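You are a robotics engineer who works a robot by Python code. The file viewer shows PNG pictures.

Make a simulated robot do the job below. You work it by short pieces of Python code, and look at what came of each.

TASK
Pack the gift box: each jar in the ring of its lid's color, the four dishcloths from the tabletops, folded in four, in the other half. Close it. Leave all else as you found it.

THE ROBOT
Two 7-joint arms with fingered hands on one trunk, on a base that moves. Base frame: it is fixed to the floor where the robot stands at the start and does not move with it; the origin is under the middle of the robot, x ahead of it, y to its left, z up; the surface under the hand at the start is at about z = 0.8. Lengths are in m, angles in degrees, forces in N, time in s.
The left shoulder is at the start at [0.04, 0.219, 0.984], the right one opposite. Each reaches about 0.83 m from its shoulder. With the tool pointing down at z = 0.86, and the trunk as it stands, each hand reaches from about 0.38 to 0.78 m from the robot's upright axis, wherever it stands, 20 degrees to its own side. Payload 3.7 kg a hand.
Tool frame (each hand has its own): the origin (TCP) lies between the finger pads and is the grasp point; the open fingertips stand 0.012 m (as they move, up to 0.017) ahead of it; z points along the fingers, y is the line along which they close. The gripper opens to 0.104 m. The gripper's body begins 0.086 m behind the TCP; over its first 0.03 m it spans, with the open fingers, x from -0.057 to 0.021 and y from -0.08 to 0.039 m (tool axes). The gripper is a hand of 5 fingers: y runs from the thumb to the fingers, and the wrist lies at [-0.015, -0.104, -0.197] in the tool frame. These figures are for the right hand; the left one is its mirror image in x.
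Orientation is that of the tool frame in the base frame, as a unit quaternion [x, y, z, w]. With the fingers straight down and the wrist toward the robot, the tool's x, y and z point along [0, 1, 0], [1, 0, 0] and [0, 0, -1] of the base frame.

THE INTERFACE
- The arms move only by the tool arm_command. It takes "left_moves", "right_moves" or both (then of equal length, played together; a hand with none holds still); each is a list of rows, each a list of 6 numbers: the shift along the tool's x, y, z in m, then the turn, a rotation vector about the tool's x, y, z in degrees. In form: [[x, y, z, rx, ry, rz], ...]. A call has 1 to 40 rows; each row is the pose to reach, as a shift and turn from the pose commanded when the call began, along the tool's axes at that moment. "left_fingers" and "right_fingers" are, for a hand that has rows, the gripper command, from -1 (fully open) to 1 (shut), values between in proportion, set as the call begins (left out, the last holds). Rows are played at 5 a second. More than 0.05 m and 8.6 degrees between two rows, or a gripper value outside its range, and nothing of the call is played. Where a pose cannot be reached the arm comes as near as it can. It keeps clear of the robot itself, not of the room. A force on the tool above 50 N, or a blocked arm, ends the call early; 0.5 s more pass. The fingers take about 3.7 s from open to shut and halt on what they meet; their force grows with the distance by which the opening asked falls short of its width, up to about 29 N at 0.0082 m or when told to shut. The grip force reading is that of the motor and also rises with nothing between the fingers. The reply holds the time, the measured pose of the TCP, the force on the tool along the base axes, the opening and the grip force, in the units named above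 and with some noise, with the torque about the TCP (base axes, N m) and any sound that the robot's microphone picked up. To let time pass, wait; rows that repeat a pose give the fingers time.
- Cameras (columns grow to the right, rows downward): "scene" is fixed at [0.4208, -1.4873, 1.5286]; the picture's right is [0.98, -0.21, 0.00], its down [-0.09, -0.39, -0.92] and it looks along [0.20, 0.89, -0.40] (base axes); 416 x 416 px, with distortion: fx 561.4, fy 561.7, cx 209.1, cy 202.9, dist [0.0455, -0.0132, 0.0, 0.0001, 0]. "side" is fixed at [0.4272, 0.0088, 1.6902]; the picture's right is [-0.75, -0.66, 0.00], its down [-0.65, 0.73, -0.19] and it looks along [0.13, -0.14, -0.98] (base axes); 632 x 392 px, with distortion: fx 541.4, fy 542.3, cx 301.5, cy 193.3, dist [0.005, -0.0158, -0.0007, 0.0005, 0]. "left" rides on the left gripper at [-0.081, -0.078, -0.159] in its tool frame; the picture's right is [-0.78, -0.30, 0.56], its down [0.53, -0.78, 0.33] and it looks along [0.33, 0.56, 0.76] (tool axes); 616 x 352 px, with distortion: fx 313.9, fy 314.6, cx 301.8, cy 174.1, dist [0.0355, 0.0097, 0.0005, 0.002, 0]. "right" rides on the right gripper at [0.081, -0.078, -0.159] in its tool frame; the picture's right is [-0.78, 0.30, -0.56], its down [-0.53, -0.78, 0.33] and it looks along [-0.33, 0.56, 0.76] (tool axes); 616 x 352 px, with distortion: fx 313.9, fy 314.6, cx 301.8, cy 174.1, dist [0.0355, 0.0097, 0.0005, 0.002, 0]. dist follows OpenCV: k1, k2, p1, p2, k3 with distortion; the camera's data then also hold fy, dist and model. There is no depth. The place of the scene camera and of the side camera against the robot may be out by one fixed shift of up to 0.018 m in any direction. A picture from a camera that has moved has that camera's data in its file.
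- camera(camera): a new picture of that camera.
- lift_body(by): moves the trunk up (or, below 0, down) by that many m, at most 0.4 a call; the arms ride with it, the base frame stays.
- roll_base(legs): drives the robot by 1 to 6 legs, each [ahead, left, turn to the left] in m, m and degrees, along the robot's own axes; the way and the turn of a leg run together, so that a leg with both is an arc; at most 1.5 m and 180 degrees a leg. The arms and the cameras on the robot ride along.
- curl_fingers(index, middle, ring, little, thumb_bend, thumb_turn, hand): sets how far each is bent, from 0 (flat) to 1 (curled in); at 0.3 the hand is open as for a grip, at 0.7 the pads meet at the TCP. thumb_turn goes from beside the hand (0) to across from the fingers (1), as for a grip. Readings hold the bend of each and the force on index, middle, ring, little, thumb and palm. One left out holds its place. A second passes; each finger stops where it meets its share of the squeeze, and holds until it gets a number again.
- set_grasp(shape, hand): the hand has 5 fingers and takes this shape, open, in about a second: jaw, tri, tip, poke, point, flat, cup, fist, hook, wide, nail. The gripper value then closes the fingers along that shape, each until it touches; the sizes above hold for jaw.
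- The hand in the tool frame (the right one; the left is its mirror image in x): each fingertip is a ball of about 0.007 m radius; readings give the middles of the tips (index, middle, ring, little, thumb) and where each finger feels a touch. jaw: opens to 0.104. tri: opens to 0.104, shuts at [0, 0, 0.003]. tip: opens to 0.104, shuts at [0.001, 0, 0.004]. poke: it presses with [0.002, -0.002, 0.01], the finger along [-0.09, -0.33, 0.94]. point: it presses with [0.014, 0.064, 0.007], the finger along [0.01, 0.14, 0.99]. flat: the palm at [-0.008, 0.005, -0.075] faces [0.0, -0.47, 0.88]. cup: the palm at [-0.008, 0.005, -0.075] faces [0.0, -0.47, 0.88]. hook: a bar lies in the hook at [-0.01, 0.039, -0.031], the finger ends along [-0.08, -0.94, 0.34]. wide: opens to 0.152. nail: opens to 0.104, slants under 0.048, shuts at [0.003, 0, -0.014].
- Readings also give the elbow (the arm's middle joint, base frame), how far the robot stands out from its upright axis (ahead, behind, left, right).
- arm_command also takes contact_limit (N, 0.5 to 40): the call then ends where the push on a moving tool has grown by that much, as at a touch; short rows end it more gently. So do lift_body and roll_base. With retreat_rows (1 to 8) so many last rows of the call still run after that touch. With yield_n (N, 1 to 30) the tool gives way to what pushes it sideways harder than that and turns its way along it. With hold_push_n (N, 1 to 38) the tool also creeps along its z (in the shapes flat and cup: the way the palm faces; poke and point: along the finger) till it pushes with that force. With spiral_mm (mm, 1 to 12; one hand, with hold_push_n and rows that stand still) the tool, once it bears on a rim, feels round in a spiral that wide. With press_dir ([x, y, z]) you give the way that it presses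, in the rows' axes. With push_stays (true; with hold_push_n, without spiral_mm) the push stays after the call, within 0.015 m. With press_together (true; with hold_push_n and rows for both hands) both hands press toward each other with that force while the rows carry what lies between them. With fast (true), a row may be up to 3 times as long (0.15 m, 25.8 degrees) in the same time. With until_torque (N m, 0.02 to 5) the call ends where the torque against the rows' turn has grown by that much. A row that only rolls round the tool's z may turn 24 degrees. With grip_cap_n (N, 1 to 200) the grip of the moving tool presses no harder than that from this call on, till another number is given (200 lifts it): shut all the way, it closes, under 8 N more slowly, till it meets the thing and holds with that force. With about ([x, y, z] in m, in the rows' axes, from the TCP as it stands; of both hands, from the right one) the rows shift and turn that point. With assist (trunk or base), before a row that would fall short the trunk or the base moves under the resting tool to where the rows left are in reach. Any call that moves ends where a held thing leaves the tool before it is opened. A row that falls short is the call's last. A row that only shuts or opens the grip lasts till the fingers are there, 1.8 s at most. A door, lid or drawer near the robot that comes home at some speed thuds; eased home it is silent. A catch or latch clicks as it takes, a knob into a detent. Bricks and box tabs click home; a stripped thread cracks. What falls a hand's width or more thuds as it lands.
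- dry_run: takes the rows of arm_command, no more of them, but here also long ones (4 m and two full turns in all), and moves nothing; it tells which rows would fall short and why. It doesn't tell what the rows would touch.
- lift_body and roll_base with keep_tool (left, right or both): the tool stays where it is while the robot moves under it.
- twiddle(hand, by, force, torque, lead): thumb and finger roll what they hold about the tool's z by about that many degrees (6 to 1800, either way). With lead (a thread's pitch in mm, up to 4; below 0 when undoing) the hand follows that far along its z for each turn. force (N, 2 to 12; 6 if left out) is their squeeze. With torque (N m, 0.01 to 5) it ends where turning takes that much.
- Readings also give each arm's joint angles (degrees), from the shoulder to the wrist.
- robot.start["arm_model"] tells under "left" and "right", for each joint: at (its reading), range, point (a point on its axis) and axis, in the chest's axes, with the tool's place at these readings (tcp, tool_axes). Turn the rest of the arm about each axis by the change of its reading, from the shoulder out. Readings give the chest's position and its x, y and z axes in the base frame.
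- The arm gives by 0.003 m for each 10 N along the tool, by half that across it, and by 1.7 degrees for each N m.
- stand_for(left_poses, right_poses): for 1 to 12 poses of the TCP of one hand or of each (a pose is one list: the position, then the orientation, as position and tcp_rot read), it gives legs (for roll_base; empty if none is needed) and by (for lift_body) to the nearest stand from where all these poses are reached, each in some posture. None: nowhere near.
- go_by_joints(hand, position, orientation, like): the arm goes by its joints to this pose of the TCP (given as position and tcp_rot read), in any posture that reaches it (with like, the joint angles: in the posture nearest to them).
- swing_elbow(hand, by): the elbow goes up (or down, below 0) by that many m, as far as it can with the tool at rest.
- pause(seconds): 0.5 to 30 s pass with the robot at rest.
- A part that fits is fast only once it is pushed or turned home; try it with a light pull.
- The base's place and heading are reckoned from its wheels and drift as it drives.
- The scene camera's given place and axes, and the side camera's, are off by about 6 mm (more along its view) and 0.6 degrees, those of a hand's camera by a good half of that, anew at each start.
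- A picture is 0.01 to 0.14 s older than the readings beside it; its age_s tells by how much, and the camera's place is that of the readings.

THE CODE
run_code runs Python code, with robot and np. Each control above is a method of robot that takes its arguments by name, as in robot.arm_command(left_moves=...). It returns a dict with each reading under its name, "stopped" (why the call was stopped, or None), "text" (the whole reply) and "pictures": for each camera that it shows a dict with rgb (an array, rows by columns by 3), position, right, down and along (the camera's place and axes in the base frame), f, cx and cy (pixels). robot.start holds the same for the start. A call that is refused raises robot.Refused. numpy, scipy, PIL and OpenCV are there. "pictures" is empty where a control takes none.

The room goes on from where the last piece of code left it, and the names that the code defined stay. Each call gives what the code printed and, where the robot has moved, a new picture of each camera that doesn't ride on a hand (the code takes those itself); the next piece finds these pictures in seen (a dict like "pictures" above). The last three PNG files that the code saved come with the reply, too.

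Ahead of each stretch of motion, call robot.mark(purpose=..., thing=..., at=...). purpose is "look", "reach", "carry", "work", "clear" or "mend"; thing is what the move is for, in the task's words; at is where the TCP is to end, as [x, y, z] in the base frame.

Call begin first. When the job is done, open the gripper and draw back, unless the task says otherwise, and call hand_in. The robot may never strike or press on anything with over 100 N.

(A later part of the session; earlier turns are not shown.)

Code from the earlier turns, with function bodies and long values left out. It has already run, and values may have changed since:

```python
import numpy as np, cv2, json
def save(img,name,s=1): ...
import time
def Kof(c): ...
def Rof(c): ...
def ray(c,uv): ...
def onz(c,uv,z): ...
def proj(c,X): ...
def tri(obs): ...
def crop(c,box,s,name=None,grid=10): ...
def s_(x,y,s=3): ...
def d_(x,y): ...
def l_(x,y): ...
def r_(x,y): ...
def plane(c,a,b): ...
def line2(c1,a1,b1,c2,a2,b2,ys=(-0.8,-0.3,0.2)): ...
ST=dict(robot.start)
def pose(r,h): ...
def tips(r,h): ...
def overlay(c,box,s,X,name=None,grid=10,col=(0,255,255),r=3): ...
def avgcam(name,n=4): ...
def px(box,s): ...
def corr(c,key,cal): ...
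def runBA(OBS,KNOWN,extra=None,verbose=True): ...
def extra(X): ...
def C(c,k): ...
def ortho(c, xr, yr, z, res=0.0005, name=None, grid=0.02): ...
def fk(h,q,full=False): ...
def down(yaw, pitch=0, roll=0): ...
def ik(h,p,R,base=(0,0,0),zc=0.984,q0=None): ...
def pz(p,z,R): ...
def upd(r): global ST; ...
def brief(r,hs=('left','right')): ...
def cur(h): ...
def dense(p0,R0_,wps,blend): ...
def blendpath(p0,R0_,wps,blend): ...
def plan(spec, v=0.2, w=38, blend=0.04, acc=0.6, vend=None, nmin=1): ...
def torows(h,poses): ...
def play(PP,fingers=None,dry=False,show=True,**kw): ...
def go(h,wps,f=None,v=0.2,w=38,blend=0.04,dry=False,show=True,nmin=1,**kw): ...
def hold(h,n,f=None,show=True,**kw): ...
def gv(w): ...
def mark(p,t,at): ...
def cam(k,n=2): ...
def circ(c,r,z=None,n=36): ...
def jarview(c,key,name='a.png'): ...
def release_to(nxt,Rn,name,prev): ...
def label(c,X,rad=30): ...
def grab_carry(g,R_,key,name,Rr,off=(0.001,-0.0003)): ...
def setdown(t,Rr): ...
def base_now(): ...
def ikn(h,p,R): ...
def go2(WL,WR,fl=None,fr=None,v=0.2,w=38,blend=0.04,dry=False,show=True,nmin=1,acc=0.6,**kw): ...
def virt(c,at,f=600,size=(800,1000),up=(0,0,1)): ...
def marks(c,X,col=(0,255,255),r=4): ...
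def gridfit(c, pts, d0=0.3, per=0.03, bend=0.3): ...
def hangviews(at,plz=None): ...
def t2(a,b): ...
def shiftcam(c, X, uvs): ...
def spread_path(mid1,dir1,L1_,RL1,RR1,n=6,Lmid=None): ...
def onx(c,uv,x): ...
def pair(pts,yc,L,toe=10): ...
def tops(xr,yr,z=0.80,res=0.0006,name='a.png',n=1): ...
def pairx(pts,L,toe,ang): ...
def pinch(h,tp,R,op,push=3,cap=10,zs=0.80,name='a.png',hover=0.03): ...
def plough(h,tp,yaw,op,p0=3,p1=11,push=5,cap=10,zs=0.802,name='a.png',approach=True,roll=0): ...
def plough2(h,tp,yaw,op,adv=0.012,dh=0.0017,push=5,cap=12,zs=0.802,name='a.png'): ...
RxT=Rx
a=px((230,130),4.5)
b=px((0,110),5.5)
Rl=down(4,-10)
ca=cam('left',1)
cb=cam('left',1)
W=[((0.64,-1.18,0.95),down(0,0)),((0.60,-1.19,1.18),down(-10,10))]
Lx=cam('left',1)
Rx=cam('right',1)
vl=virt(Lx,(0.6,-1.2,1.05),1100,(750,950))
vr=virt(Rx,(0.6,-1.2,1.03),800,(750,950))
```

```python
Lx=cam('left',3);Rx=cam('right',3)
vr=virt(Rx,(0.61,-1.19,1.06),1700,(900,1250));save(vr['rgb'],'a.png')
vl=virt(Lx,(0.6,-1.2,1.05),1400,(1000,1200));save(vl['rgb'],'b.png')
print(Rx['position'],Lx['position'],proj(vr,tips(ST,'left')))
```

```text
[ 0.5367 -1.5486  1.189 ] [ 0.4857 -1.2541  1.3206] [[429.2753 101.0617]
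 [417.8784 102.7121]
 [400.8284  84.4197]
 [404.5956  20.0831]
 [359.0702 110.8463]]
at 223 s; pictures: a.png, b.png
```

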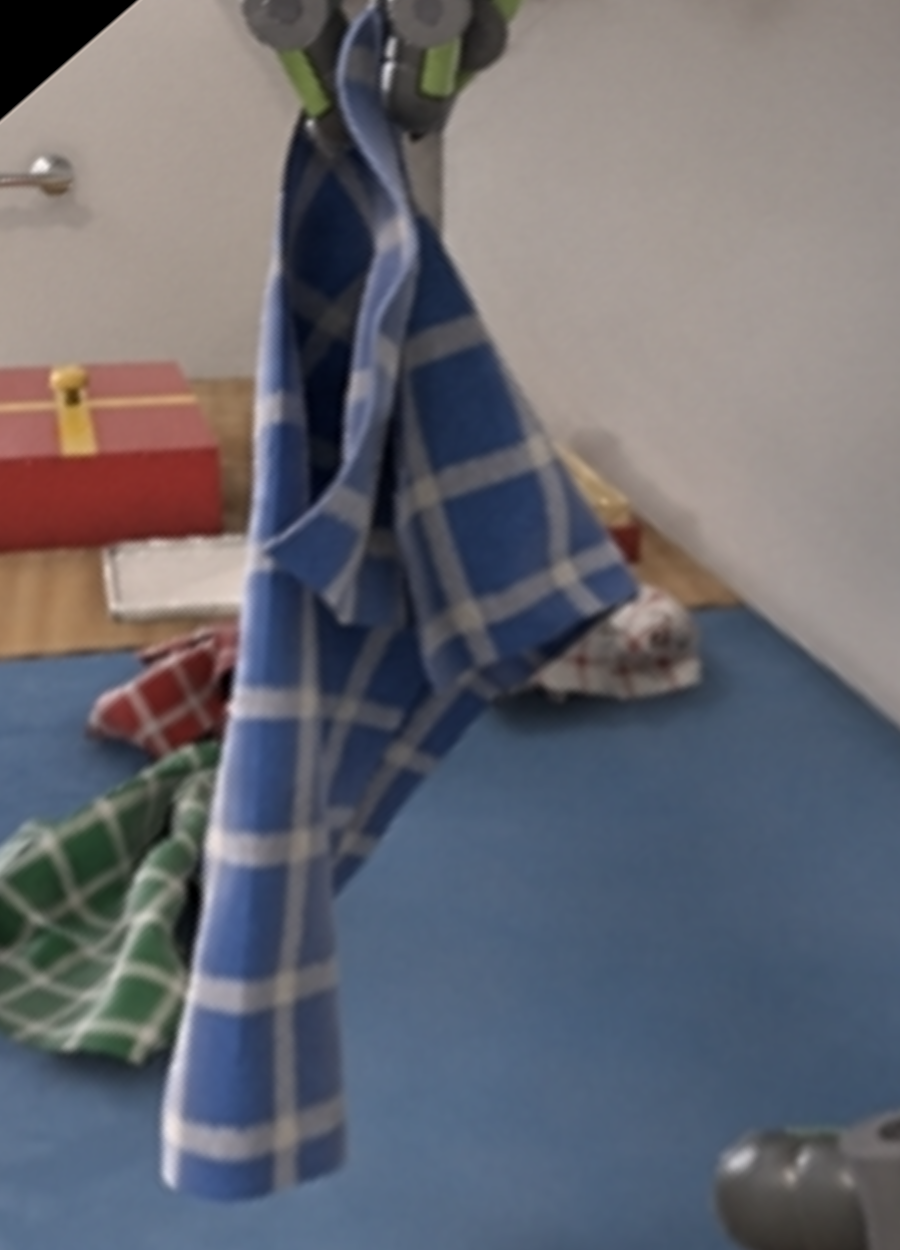

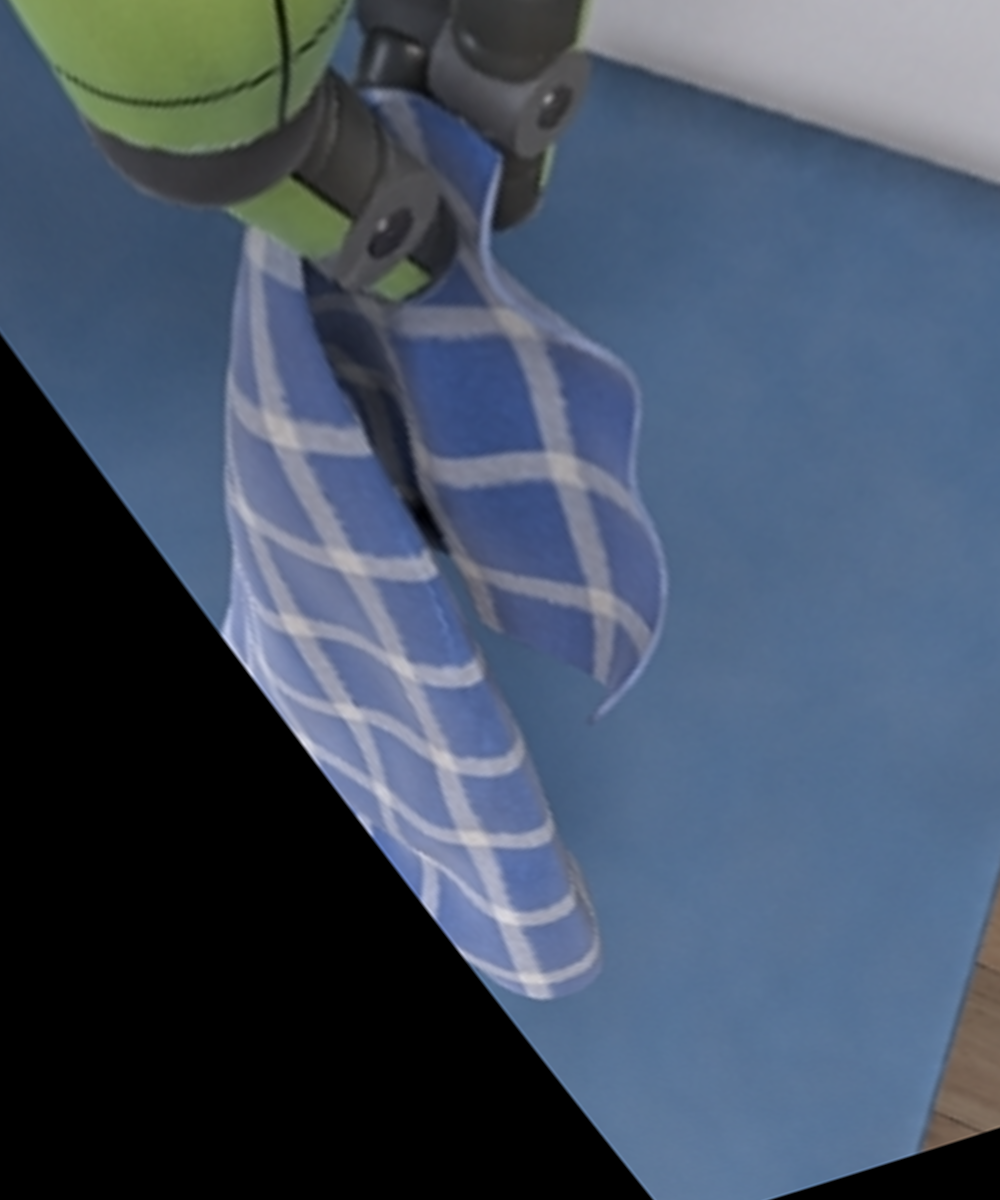

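```python
vr0=vr;vl0=vl
Rr=down(8,0,72)
mark('reach','blue dishcloth',[0.595,-1.225,1.085])
W=[((0.595,-1.29,1.10),Rr)]
go('right',W,dry=True)
r=go('right',W,f=gv(0.06),v=0.12)
Lx=cam('left',3);Rx=cam('right',3)
vr=virt(Rx,(0.60,-1.21,1.09),1300,(900,1100));save(vr['rgb'],'a.png')
vl=virt(Lx,(0.6,-1.23,1.07),1400,(1000,1000));save(vl['rgb'],'b.png')
```

```text
6 every row is in reach
right fingertips at the last pose, as now bent (base frame): [[0.621, -1.282, 1.104], [0.622, -1.287, 1.088], [0.624, -1.295, 1.074], [0.628, -1.311, 1.063], [0.567, -1.292, 1.099]]
t 224.6 stopped: None base [0.1691, -1.0816, 0.1] chest z 1.1343
  right [ 0.5939 -1.2914  1.0999] yaw 8.1 z [-0.13  0.94 -0.3 ] F [0.3, 0.4, 2.0] w 0.0584 gf 0.1 [0.1, 0.0, 0.1, 0.0, 0.0, 0.1] 
     q [18.4, 66.6, -0.2, 115.4, -60.3, 52.1, -140.1] elb [0.2698, -1.5929, 1.022]
  >> right joints allow a turn about the tool's z of: [160.0, -30.0]
  >> stops so far: 1
at 225 s; pictures: scene, side, a.png, b.png
```

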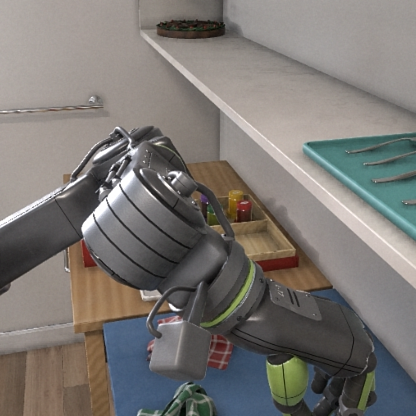

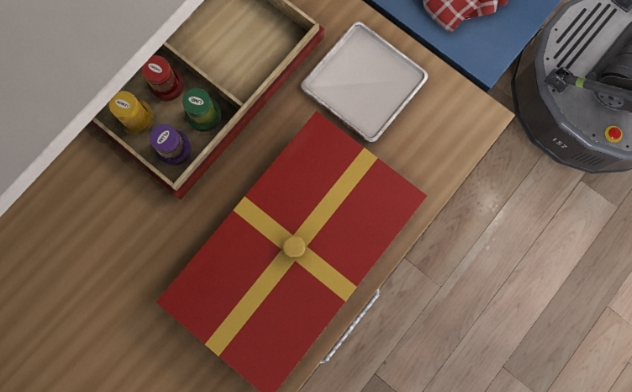

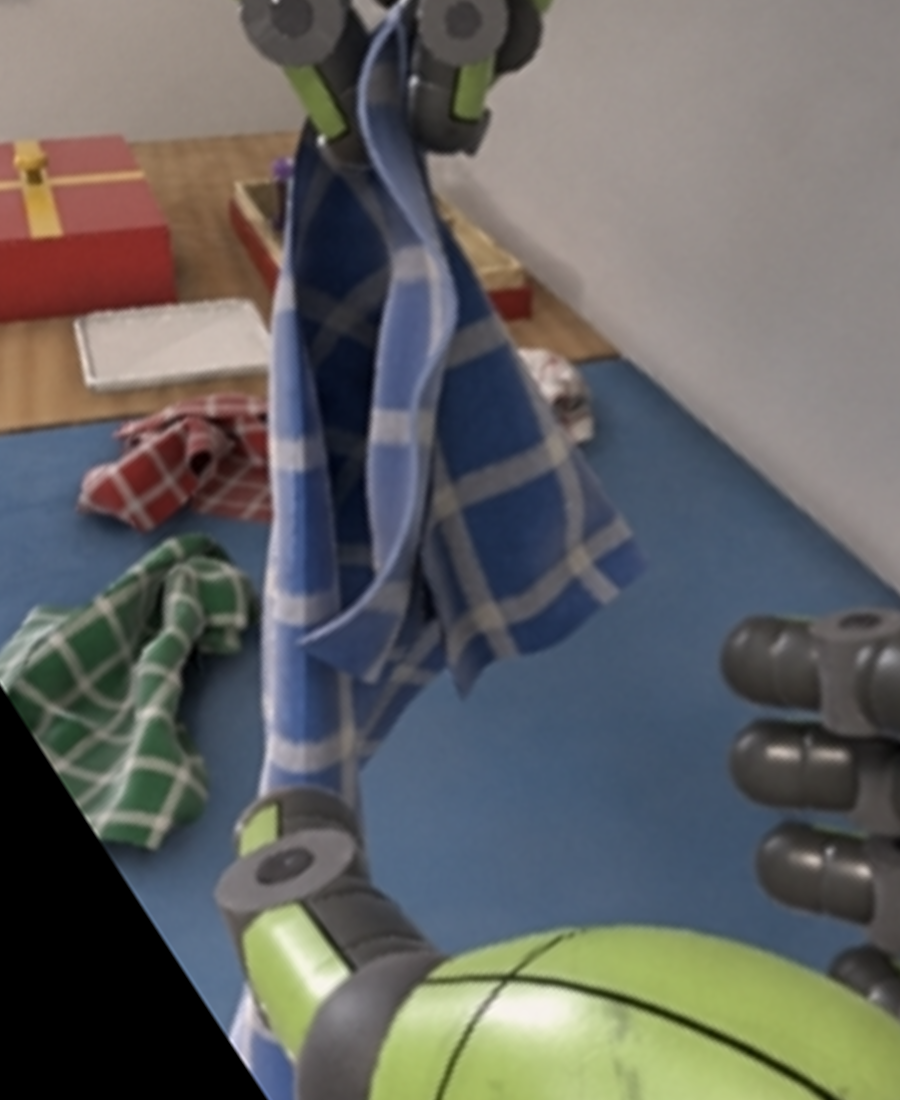

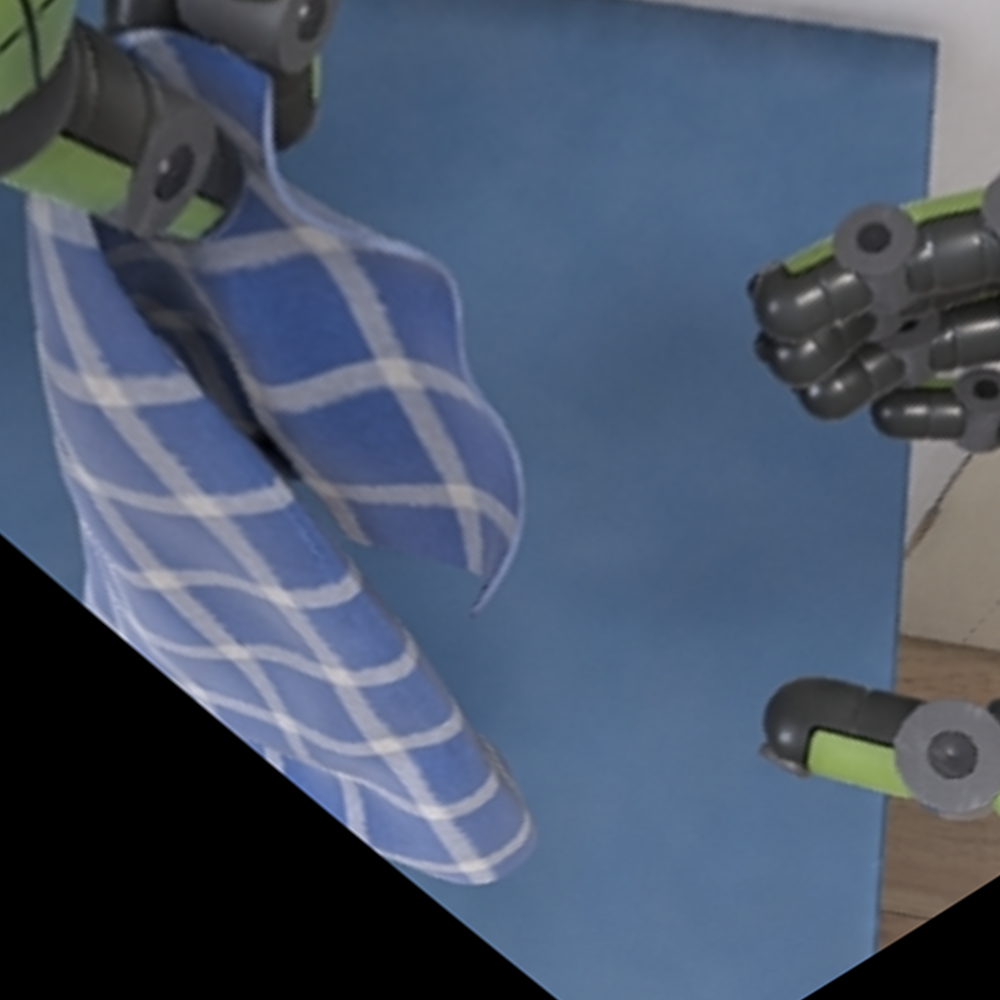

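```python
TR=tips(ST,'right');print(proj(vl,TR[[0,1,4]]))
vl2=shiftcam(vl,TR[[0,4]],[(790,303),(806,720)])
for k,o in {'B':[(vr,(298,643)),(vl2,(470,615))],'B3':[(vr,(298,643)),(vl2,(470,615)),(vr0,(262,547))],'Bhem1':[(vr,(371,679)),(vl2,(474,573))],'Be9':[(vr,(385,590)),(vl2,(518,530))],
 'A':[(vr,(463,699)),(vr0,(440,690))],'Ax':[(vr,(487,615)),(vr0,(467,615))],'Ax2':[(vr,(580,558)),(vr0,(565,572))],'Ax3':[(vr,(447,497)),(vr0,(422,490))],'Ahem':[(vr,(505,660)),(vr0,(488,662))]}.items(): print(k,*tri(o))
print(tips(ST,'left'))
```

```text
[[807.7691 325.9657]
 [817.3906 374.9774]
 [832.024  741.7829]]
shift [-0.0018 -0.0046 -0.0032]
B [ 0.5641 -1.2366  1.092 ] [0.0002, 0.0002]
B3 [ 0.5637 -1.2372  1.0941] [0.0014, 0.0005, 0.0012]
Bhem1 [ 0.5772 -1.2342  1.0794] [0.0002, 0.0002]
Be9 [ 0.5778 -1.2422  1.1034] [0.001, 0.001]
A [ 0.603  -1.2111  1.0527] [0.0004, 0.0004]
Ax [ 0.6117 -1.1997  1.0655] [0.0002, 0.0002]
Ax2 [ 0.6362 -1.1922  1.0717] [0.0001, 0.0001]
Ax3 [ 0.6033 -1.1949  1.0936] [0.0006, 0.0006]
Ahem [ 0.6153 -1.2033  1.0553] [0.0006, 0.0006]
[[ 0.6042 -1.1972  1.1744]
 [ 0.6049 -1.1807  1.1734]
 [ 0.6044 -1.1627  1.1766]
 [ 0.6079 -1.1479  1.1899]
 [ 0.5909 -1.1905  1.1724]]
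at 225 s; pictures: none, as the robot has not moved
```

```python
for a,b in [((302,608),(285,493)),((290,452),(195,385)),((305,755),(352,590))]: print(*tri([(vr,a),(vl2,b)]))
Rr=down(3,0,75);tp=np.array([0.580,-1.2345,1.093])
mark('work','blue dishcloth',tp)
r=go('right',[(tp-Rr.apply([0,0,0.03]),Rr),(tp,Rr)],f=gv(0.034),v=0.05,blend=0.01,show=False)
r=hold('right',4,f=1,grip_cap_n=10)
Lx=cam('left',1);Rx=cam('right',1)
vr=virt(Rx,(0.59,-1.22,1.10),1200,(750,900));vl=virt(Lx,(0.6,-1.22,1.09),1300,(750,900))
save(np.hstack([vl['rgb'],vr['rgb']]),'a.png')
```

```text
[ 0.5779 -1.1974  1.0774] [0.0078, 0.0078]
[ 0.5799 -1.1856  1.1089] [0.0085, 0.0085]
[ 0.5739 -1.2085  1.0464] [0.0068, 0.0068]
t 229.1 stopped: None base [0.1691, -1.0816, 0.1] chest z 1.1334
  right [ 0.5792 -1.236   1.0931] yaw 3.2 z [-0.05  0.96 -0.26] F [0.6, 0.7, 2.1] w 0.0 gf 9.6 [0.1, 0.0, 0.1, 0.0, 0.1, 0.0] 
     q [16.9, 70.1, -7.0, 128.2, -73.6, 35.1, -123.4] elb [0.262, -1.5989, 1.034]
  >> right joints allow a turn about the tool's z of: [340.0, -30.0]
  >> stops so far: 1
at 229 s; pictures: scene, side, a.png
```

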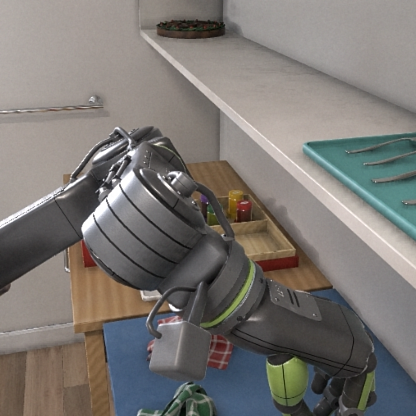

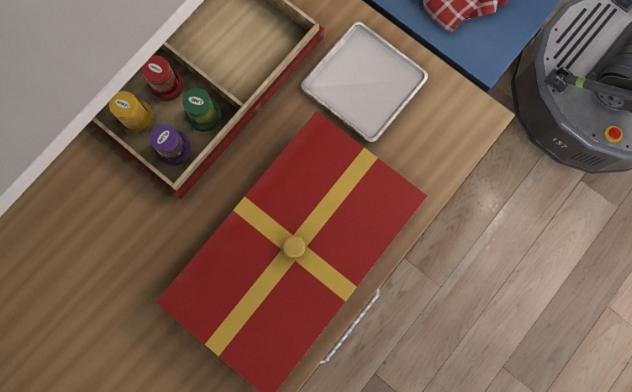

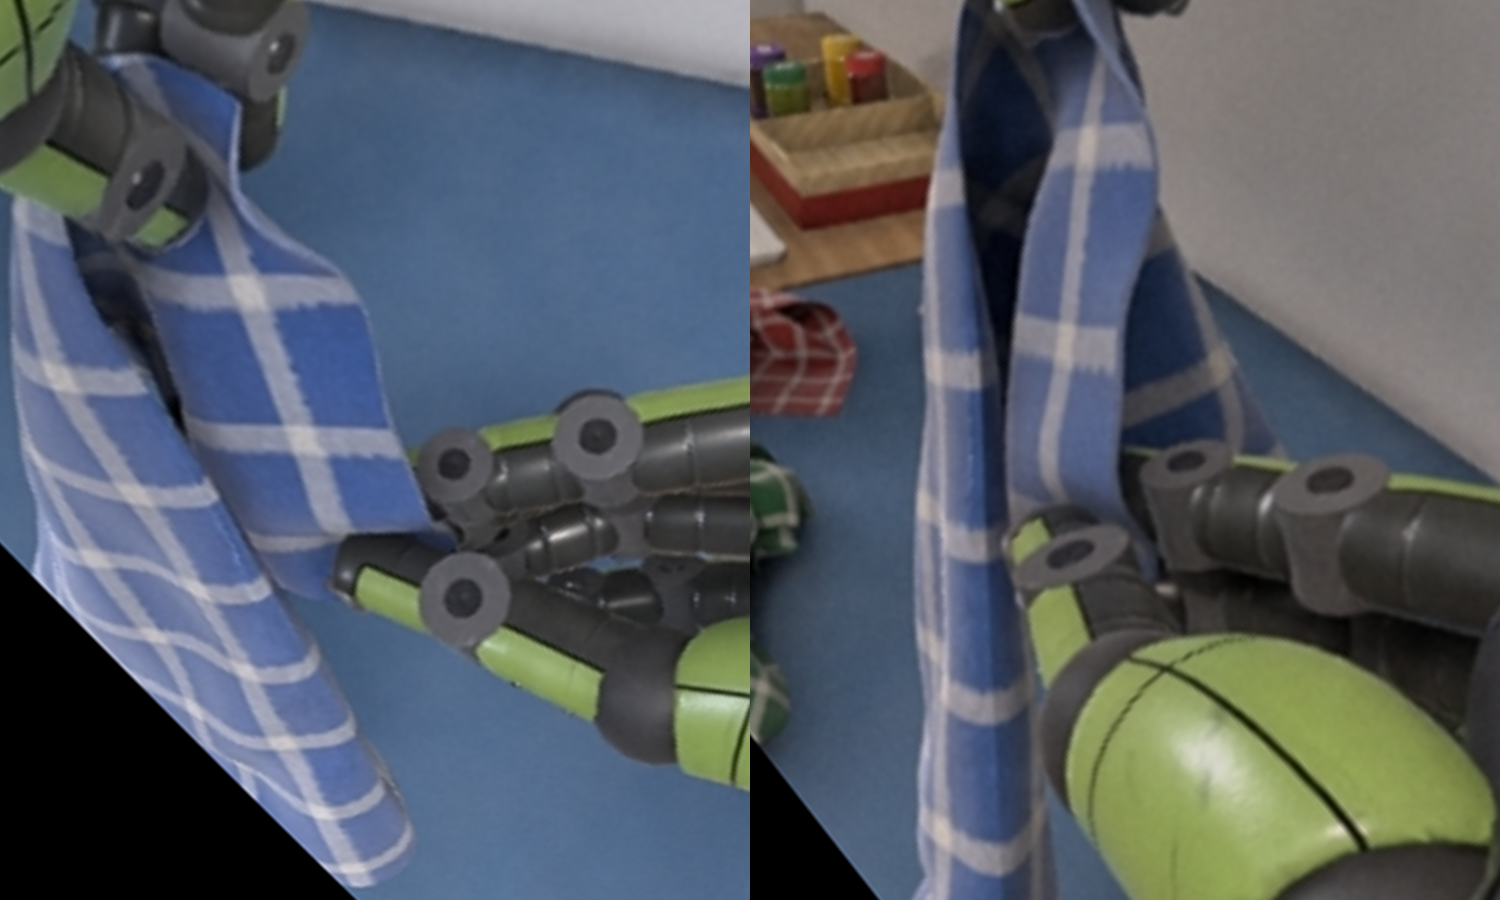

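```python
r=hold('left',2,f=1,grip_cap_n=1.5)
r=go('right',[((0.585,-1.229,1.059),Rr)],v=0.025,contact_limit=4)
brief(r,('left',))
Lx=cam('left',1);Rx=cam('right',1)
vr=virt(Rx,(0.59,-1.22,1.11),1200,(750,1000));vl=virt(Lx,(0.6,-1.22,1.09),1300,(750,1000))
save(np.hstack([vl['rgb'],vr['rgb']]),'a.png')
```

```text
t 230.2 stopped: None base [0.1691, -1.0816, 0.1] chest z 1.1334
  left [ 0.6003 -1.1906  1.1784] yaw -9.9 z [ 0.17 -0.04 -0.99] F [-0.1, 0.9, 0.2] w 0.0 gf 1.7 [0.0, 0.0, 0.0, 0.0, 0.0, 0.0] 
     q [117.7, 3.4, -75.5, 94.9, 72.5, -96.7, 80.5] elb [0.4919, -0.864, 1.2859]
  >> left joints allow a turn about the tool's z of: [140.0, -60.0]
  >> stops so far: 1
t 231.5 stopped: stopped in row 4 (right hand): the force on the tool changed by as much as was asked; the commanded pose now lies on the row's line, as far along as the tool got base [0.1691, -1.0816, 0.1] chest z 1.1334
  right [ 0.5808 -1.2345  1.0853] yaw 3.2 z [-0.05  0.97 -0.25] F [0.5, 0.4, 1.5] w 0.0 gf 9.7 [0.0, 0.0, 0.0, 0.0, 0.0, 0.0] 
     q [16.0, 69.2, -7.6, 128.0, -74.3, 34.4, -124.3] elb [0.2619, -1.597, 1.0289]
  >> right joints allow a turn about the tool's z of: [340.0, -30.0]
  >> stops so far: 1
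  >> stopped in row 4 (right hand): the force on the tool changed by as much as was asked; the commanded pose now lies on the row's line, as far along as the tool got
t 231.5 stopped: stopped in row 4 (right hand): the force on the tool changed by as much as was asked; the commanded pose now lies on the row's line, as far along as the tool got base [0.1691, -1.0816, 0.1] chest z 1.1334
  left [ 0.5997 -1.1909  1.1766] yaw -9.9 z [ 0.17 -0.04 -0.99] F [-0.3, 0.3, -1.3] w 0.0 gf 1.6 [0.0, 0.0, 0.0, 0.1, 0.0, 0.0] 
     q [117.6, 3.3, -75.7, 95.2, 72.3, -96.6, 80.8] elb [0.492, -0.8649, 1.2851]
  >> right joints allow a turn about the tool's z of: [340.0, -30.0]
  >> stops so far: 1
  >> stopped in row 4 (right hand): the force on the tool changed by as much as was asked; the commanded pose now lies on the row's line, as far along as the tool got
at 232 s; pictures: scene, side, a.png
```

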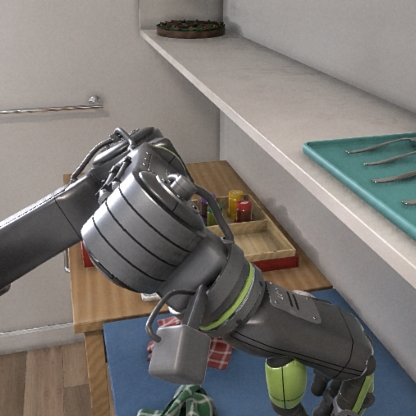

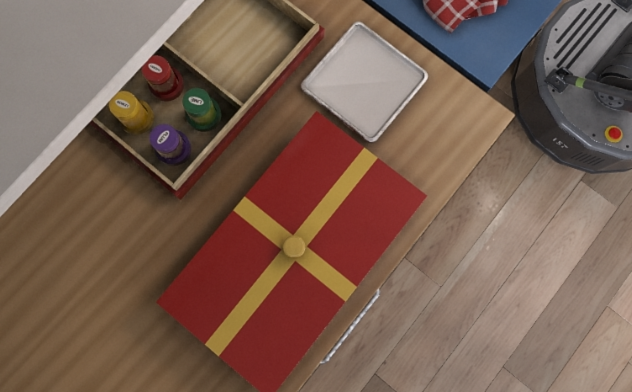

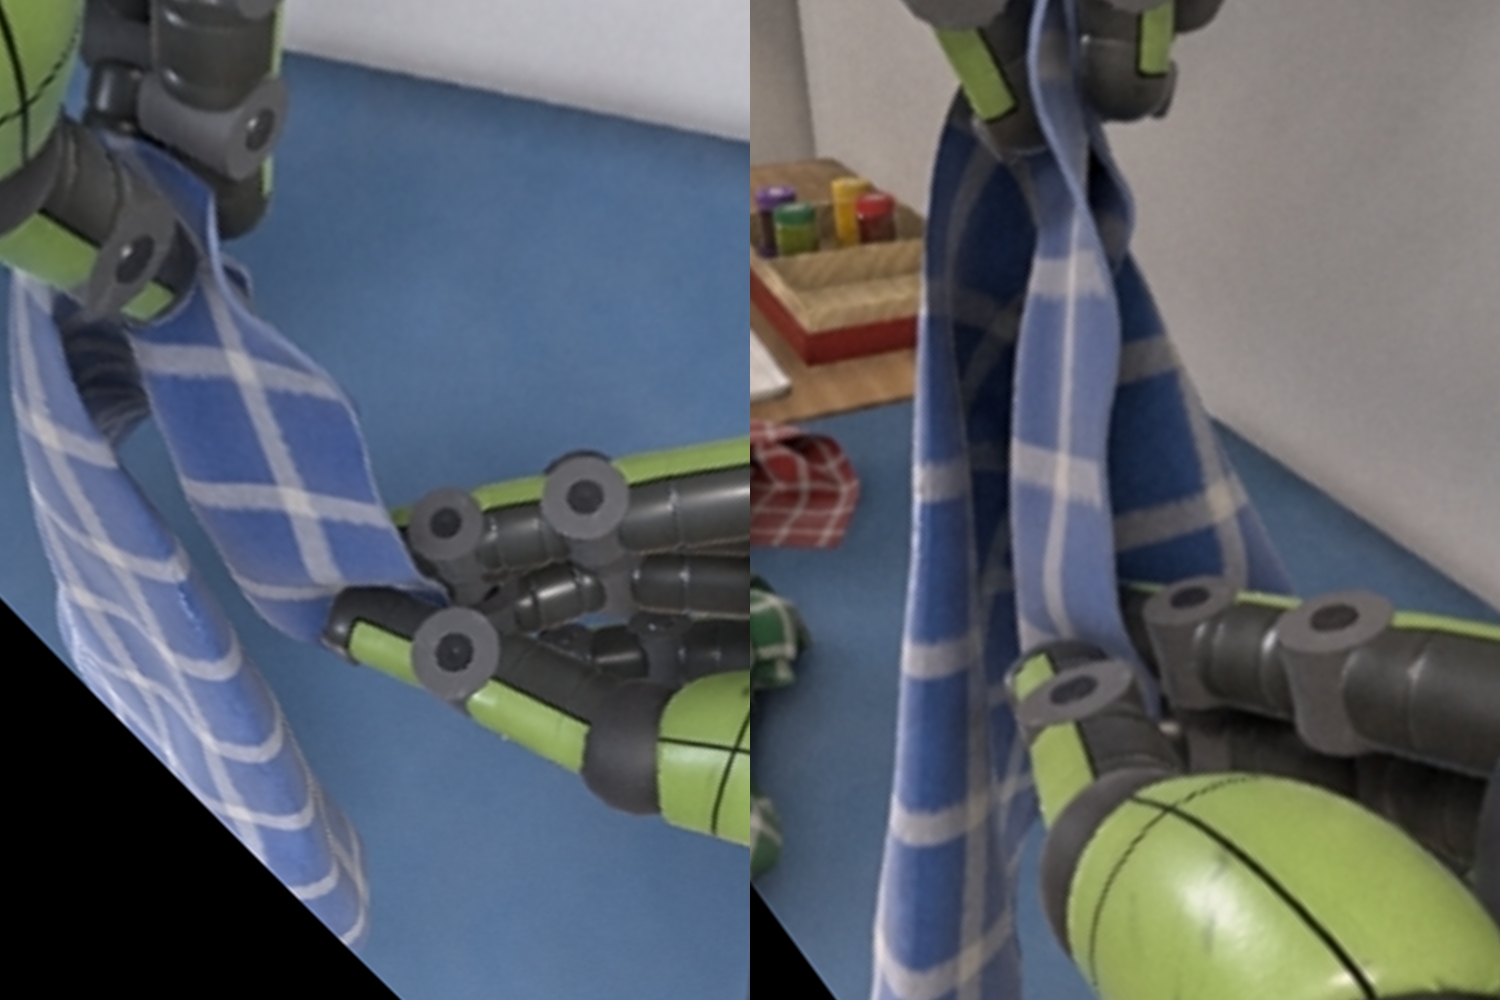

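```python
mark('mend','blue dishcloth',[0.57,-1.04,1.02])
r=hold('left',2,f=gv(0.045),grip_cap_n=10,show=False)
WL=[((0.60,-1.09,1.19),down(-10,5,-15)),((0.56,-1.02,1.03),down(-8,0,-75))]
WR=[((0.58,-1.24,1.11),down(3,0,60)),((0.57,-1.2,1.25),down(5,8,10))]
go2(WL,WR,dry=True)
r=go2(WL,WR,v=0.14,blend=0.04,acc=0.3)
time.sleep(3)
def hang2(at,fl=1000,fr=1400):
    Lx=cam('left',1);Rx=cam('right',1)
    vl=virt(Lx,at,fl,(750,1000));vr=virt(Rx,at,fr,(750,1000))
    save(np.hstack([vl['rgb'],vr['rgb']]),'a.png');return vl,vr
vl,vr=hang2((0.57,-1.18,1.03))
```

```text
13 every row is in reach
left fingertips at the last pose, as now bent (base frame): [[0.589, -1.029, 1.035], [0.589, -1.025, 1.019], [0.591, -1.017, 1.005], [0.595, -1.002, 0.992], [0.529, -1.018, 1.03]]
right fingertips at the last pose, as now bent (base frame): [[0.575, -1.191, 1.247], [0.572, -1.209, 1.243], [0.572, -1.225, 1.245], [0.574, -1.243, 1.255], [0.564, -1.198, 1.245]]
t 237.2 stopped: None base [0.1691, -1.0816, 0.1] chest z 1.1336
  left [ 0.5603 -1.0179  1.0308] yaw -8.0 z [-0.13 -0.96 -0.26] F [0.1, 1.3, -1.2] w 0.0436 gf 0.1 [0.1, 0.2, 0.1, 0.0, 0.0, 0.0] 
     q [50.7, 70.3, -61.2, 132.6, 79.1, -14.0, 76.6] elb [0.315, -0.5709, 1.063]
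  right [ 0.5699 -1.1988  1.2494] yaw 3.3 z [ 0.12  0.18 -0.98] F [-0.2, -0.5, -0.4] w 0.0 gf 9.9 [0.0, 0.0, 0.0, 0.0, 0.1, 0.0] 
     q [115.1, 39.9, -56.1, 112.2, -92.7, 105.0, -108.6] elb [0.437, -1.493, 1.2519]
  >> left joints allow a turn about the tool's z of: [0.0, -160.0]
  >> right joints allow a turn about the tool's z of: [120.0, -60.0]
  >> stops so far: 1
at 241 s; pictures: scene, side, a.png
```

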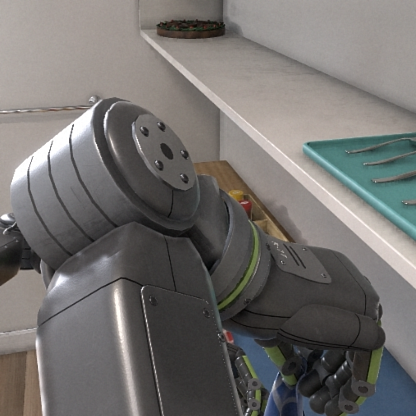

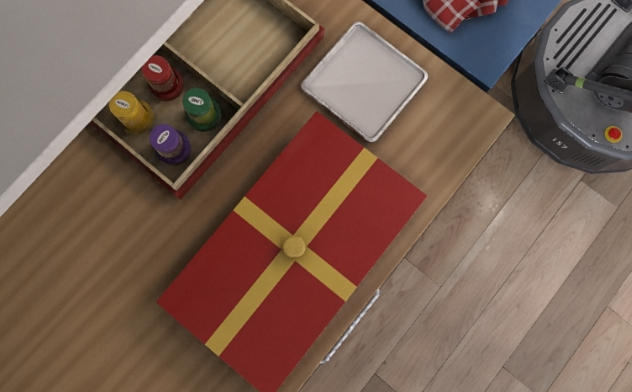

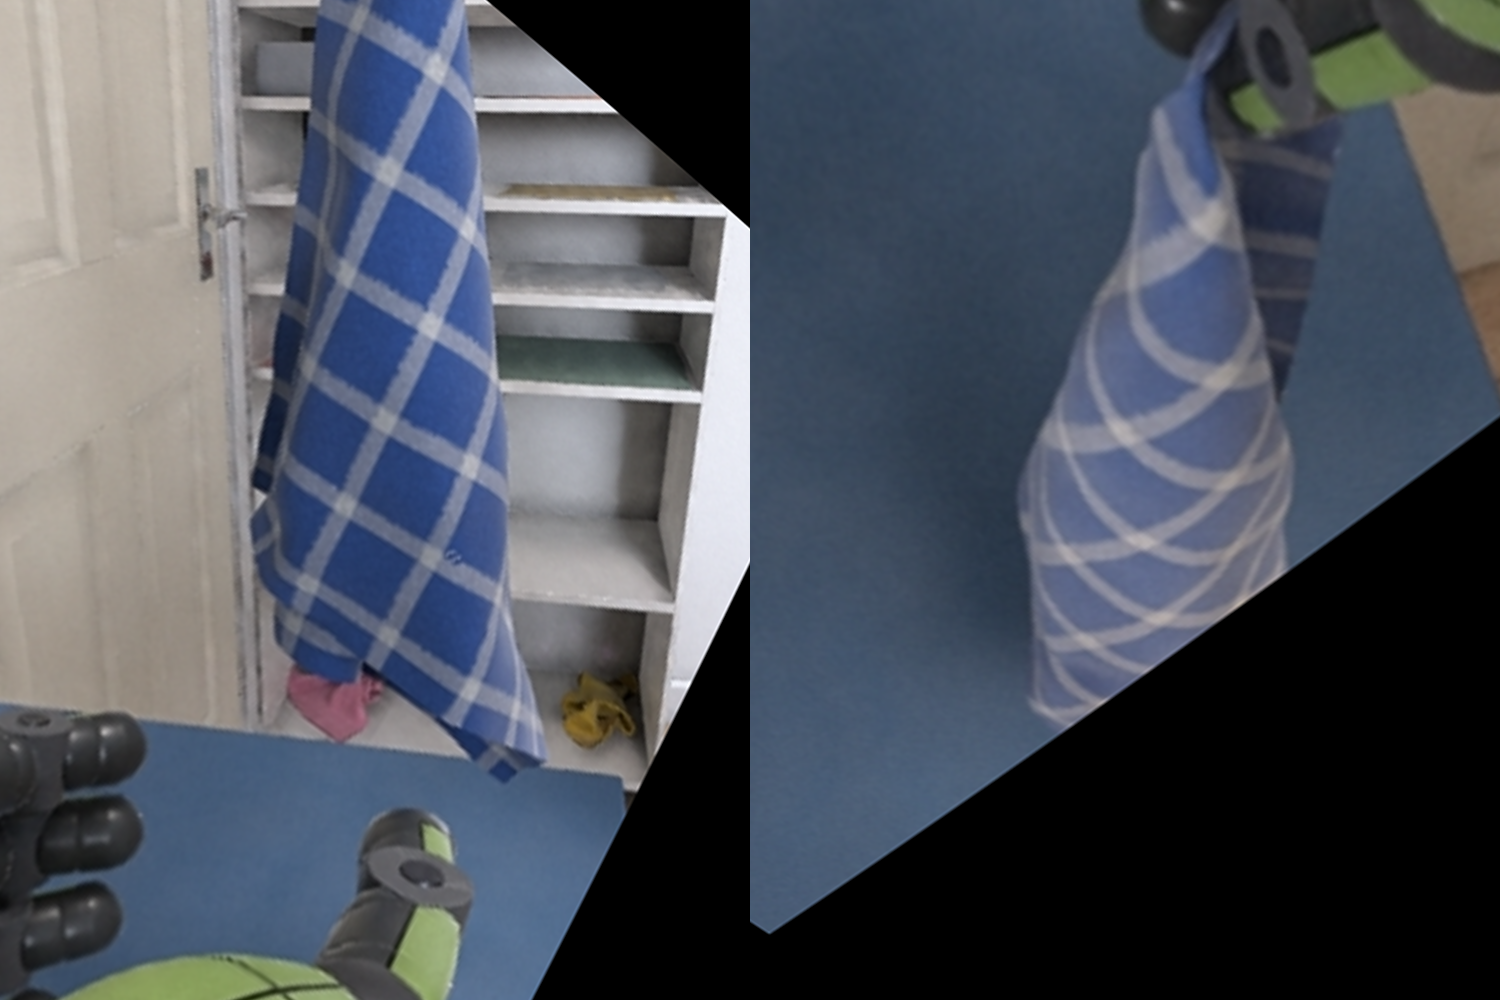

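```python
W=[((0.575,-1.2,1.25),down(-95,5,25))]
print(*ikn('right',*W[0]))
go('right',W,dry=True)
mark('reach','blue dishcloth',[0.575,-1.2,1.25])
r=go('right',W,w=32)
time.sleep(3)
vl,vr=hang2((0.57,-1.18,1.03))
```

```text
[ 160.    6. -122.   91.  -59.  112.  -23.] 0.0 [ 0.33 -1.32  1.43]
16 every row is in reach
right fingertips at the last pose, as now bent (base frame): [[0.583, -1.206, 1.249], [0.567, -1.199, 1.241], [0.551, -1.197, 1.238], [0.531, -1.196, 1.243], [0.578, -1.195, 1.246]]
t 244.8 stopped: None base [0.1691, -1.0816, 0.1] chest z 1.1335
  right [ 0.5741 -1.1985  1.2497] yaw -97.4 z [ 0.41 -0.13 -0.9 ] F [-0.1, -0.8, -2.3] w 0.0 gf 9.9 [0.1, 0.0, 0.0, 0.0, 0.0, 0.0] 
     q [156.6, 7.4, -117.7, 90.5, -61.8, 115.8, -20.4] elb [0.346, -1.3251, 1.4209]
  >> right joints allow a turn about the tool's z of: [150.0, -150.0]
  >> stops so far: 1
at 245 s; pictures: scene, side, a.png
```

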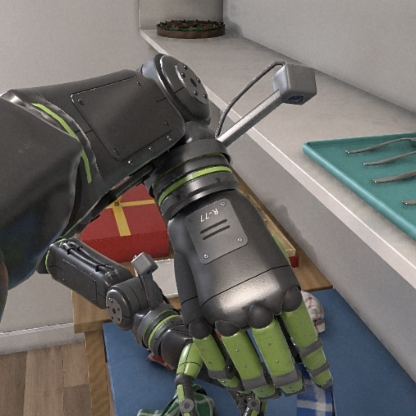

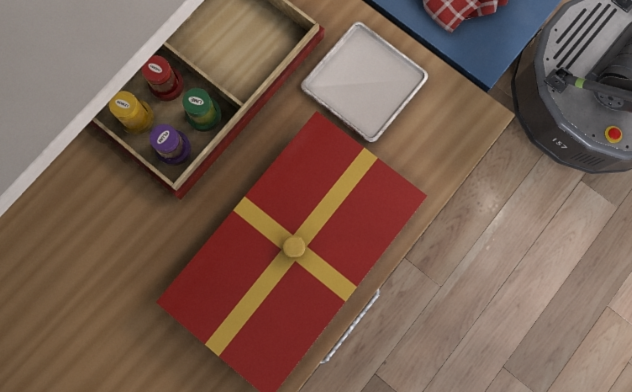

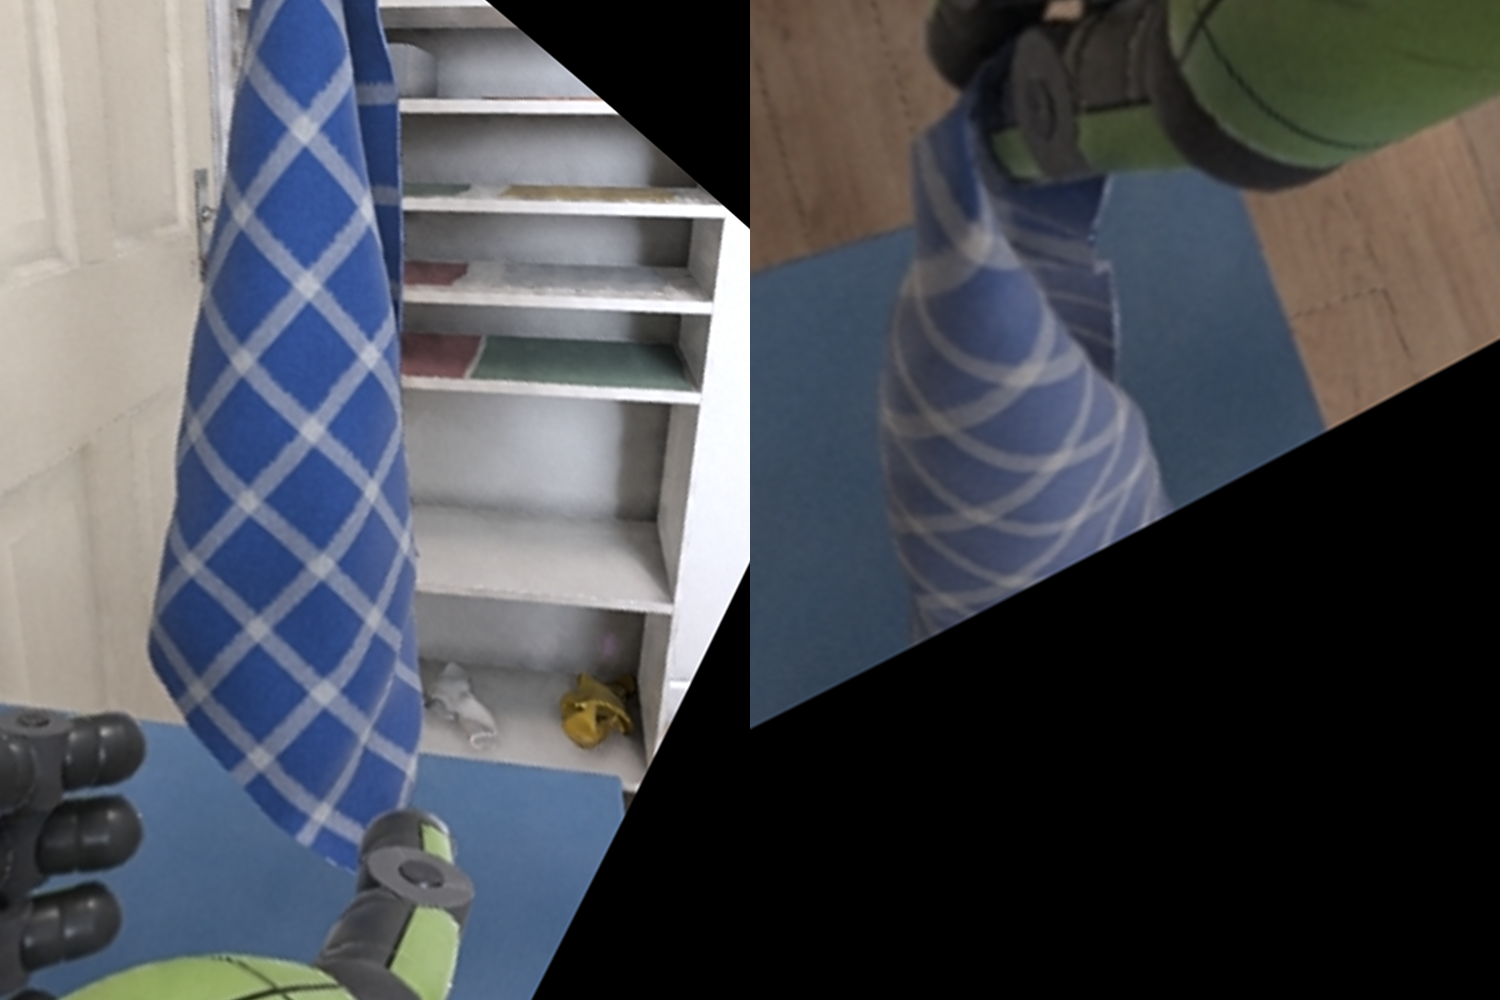

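```python
for y in (45,55,65):
    W=[((0.575,-1.2,1.25),down(-20,8,12)),((0.575,-1.2,1.25),down(y,8,0))]
    print(y);go('right',W,dry=True)
for y in (45,55,65):
    W=[((0.575,-1.17,1.25),down(-20,8,12)),((0.575,-1.12,1.25),down(y,8,0))]
    print(y);go('right',W,dry=True)
```

```text
45
21 every row is in reach
right fingertips at the last pose, as now bent (base frame): [[0.575, -1.189, 1.246], [0.582, -1.207, 1.246], [0.594, -1.218, 1.25], [0.605, -1.229, 1.262], [0.571, -1.201, 1.245]]
55
22 every row is in reach
right fingertips at the last pose, as now bent (base frame): [[0.573, -1.189, 1.246], [0.584, -1.206, 1.246], [0.597, -1.214, 1.25], [0.61, -1.223, 1.262], [0.572, -1.202, 1.245]]
65
24 every row is in reach
right fingertips at the last pose, as now bent (base frame): [[0.571, -1.19, 1.246], [0.585, -1.204, 1.246], [0.599, -1.21, 1.25], [0.614, -1.217, 1.262], [0.572, -1.202, 1.245]]
45
21 every row is in reach
right fingertips at the last pose, as now bent (base frame): [[0.575, -1.109, 1.246], [0.583, -1.127, 1.246], [0.594, -1.138, 1.25], [0.606, -1.149, 1.262], [0.571, -1.121, 1.245]]
55
22 every row is in reach
right fingertips at the last pose, as now bent (base frame): [[0.573, -1.109, 1.246], [0.584, -1.126, 1.246], [0.597, -1.134, 1.25], [0.611, -1.143, 1.262], [0.572, -1.122, 1.245]]
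65
24 every row is in reach
right fingertips at the last pose, as now bent (base frame): [[0.572, -1.11, 1.246], [0.585, -1.124, 1.246], [0.6, -1.13, 1.25], [0.614, -1.137, 1.262], [0.573, -1.122, 1.245]]
at 245 s; pictures: scene, side
```

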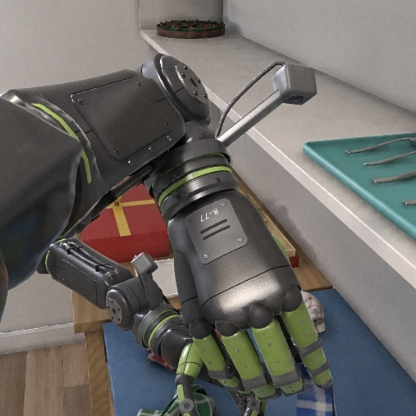

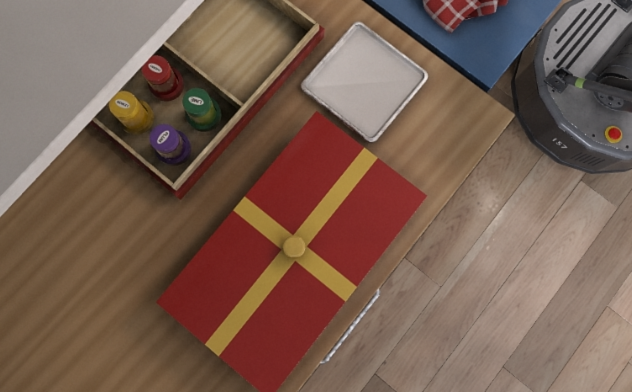

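```python
mark('mend','blue dishcloth',[0.575,-1.18,1.25])
W=[((0.575,-1.19,1.25),down(-20,8,12)),((0.575,-1.18,1.25),down(65,6,0))]
r=go('right',W,w=36)
time.sleep(3)
vl,vr=hang2((0.57,-1.17,1.03))
```

```text
t 250.7 stopped: None base [0.1691, -1.0816, 0.1] chest z 1.1327
  right [ 0.5742 -1.1787  1.2501] yaw 64.8 z [ 0.05  0.09 -0.99] F [-0.2, -0.2, 0.4] w 0.0 gf 10.2 [0.0, 0.0, 0.0, 0.1, 0.0, 0.0] 
     q [101.3, 33.3, -41.6, 95.4, -76.3, 99.3, -172.3] elb [0.4761, -1.465, 1.201]
  >> right joints allow a turn about the tool's z of: [170.0, 0.0]
  >> stops so far: 1
at 253 s; pictures: scene, side, a.png
```

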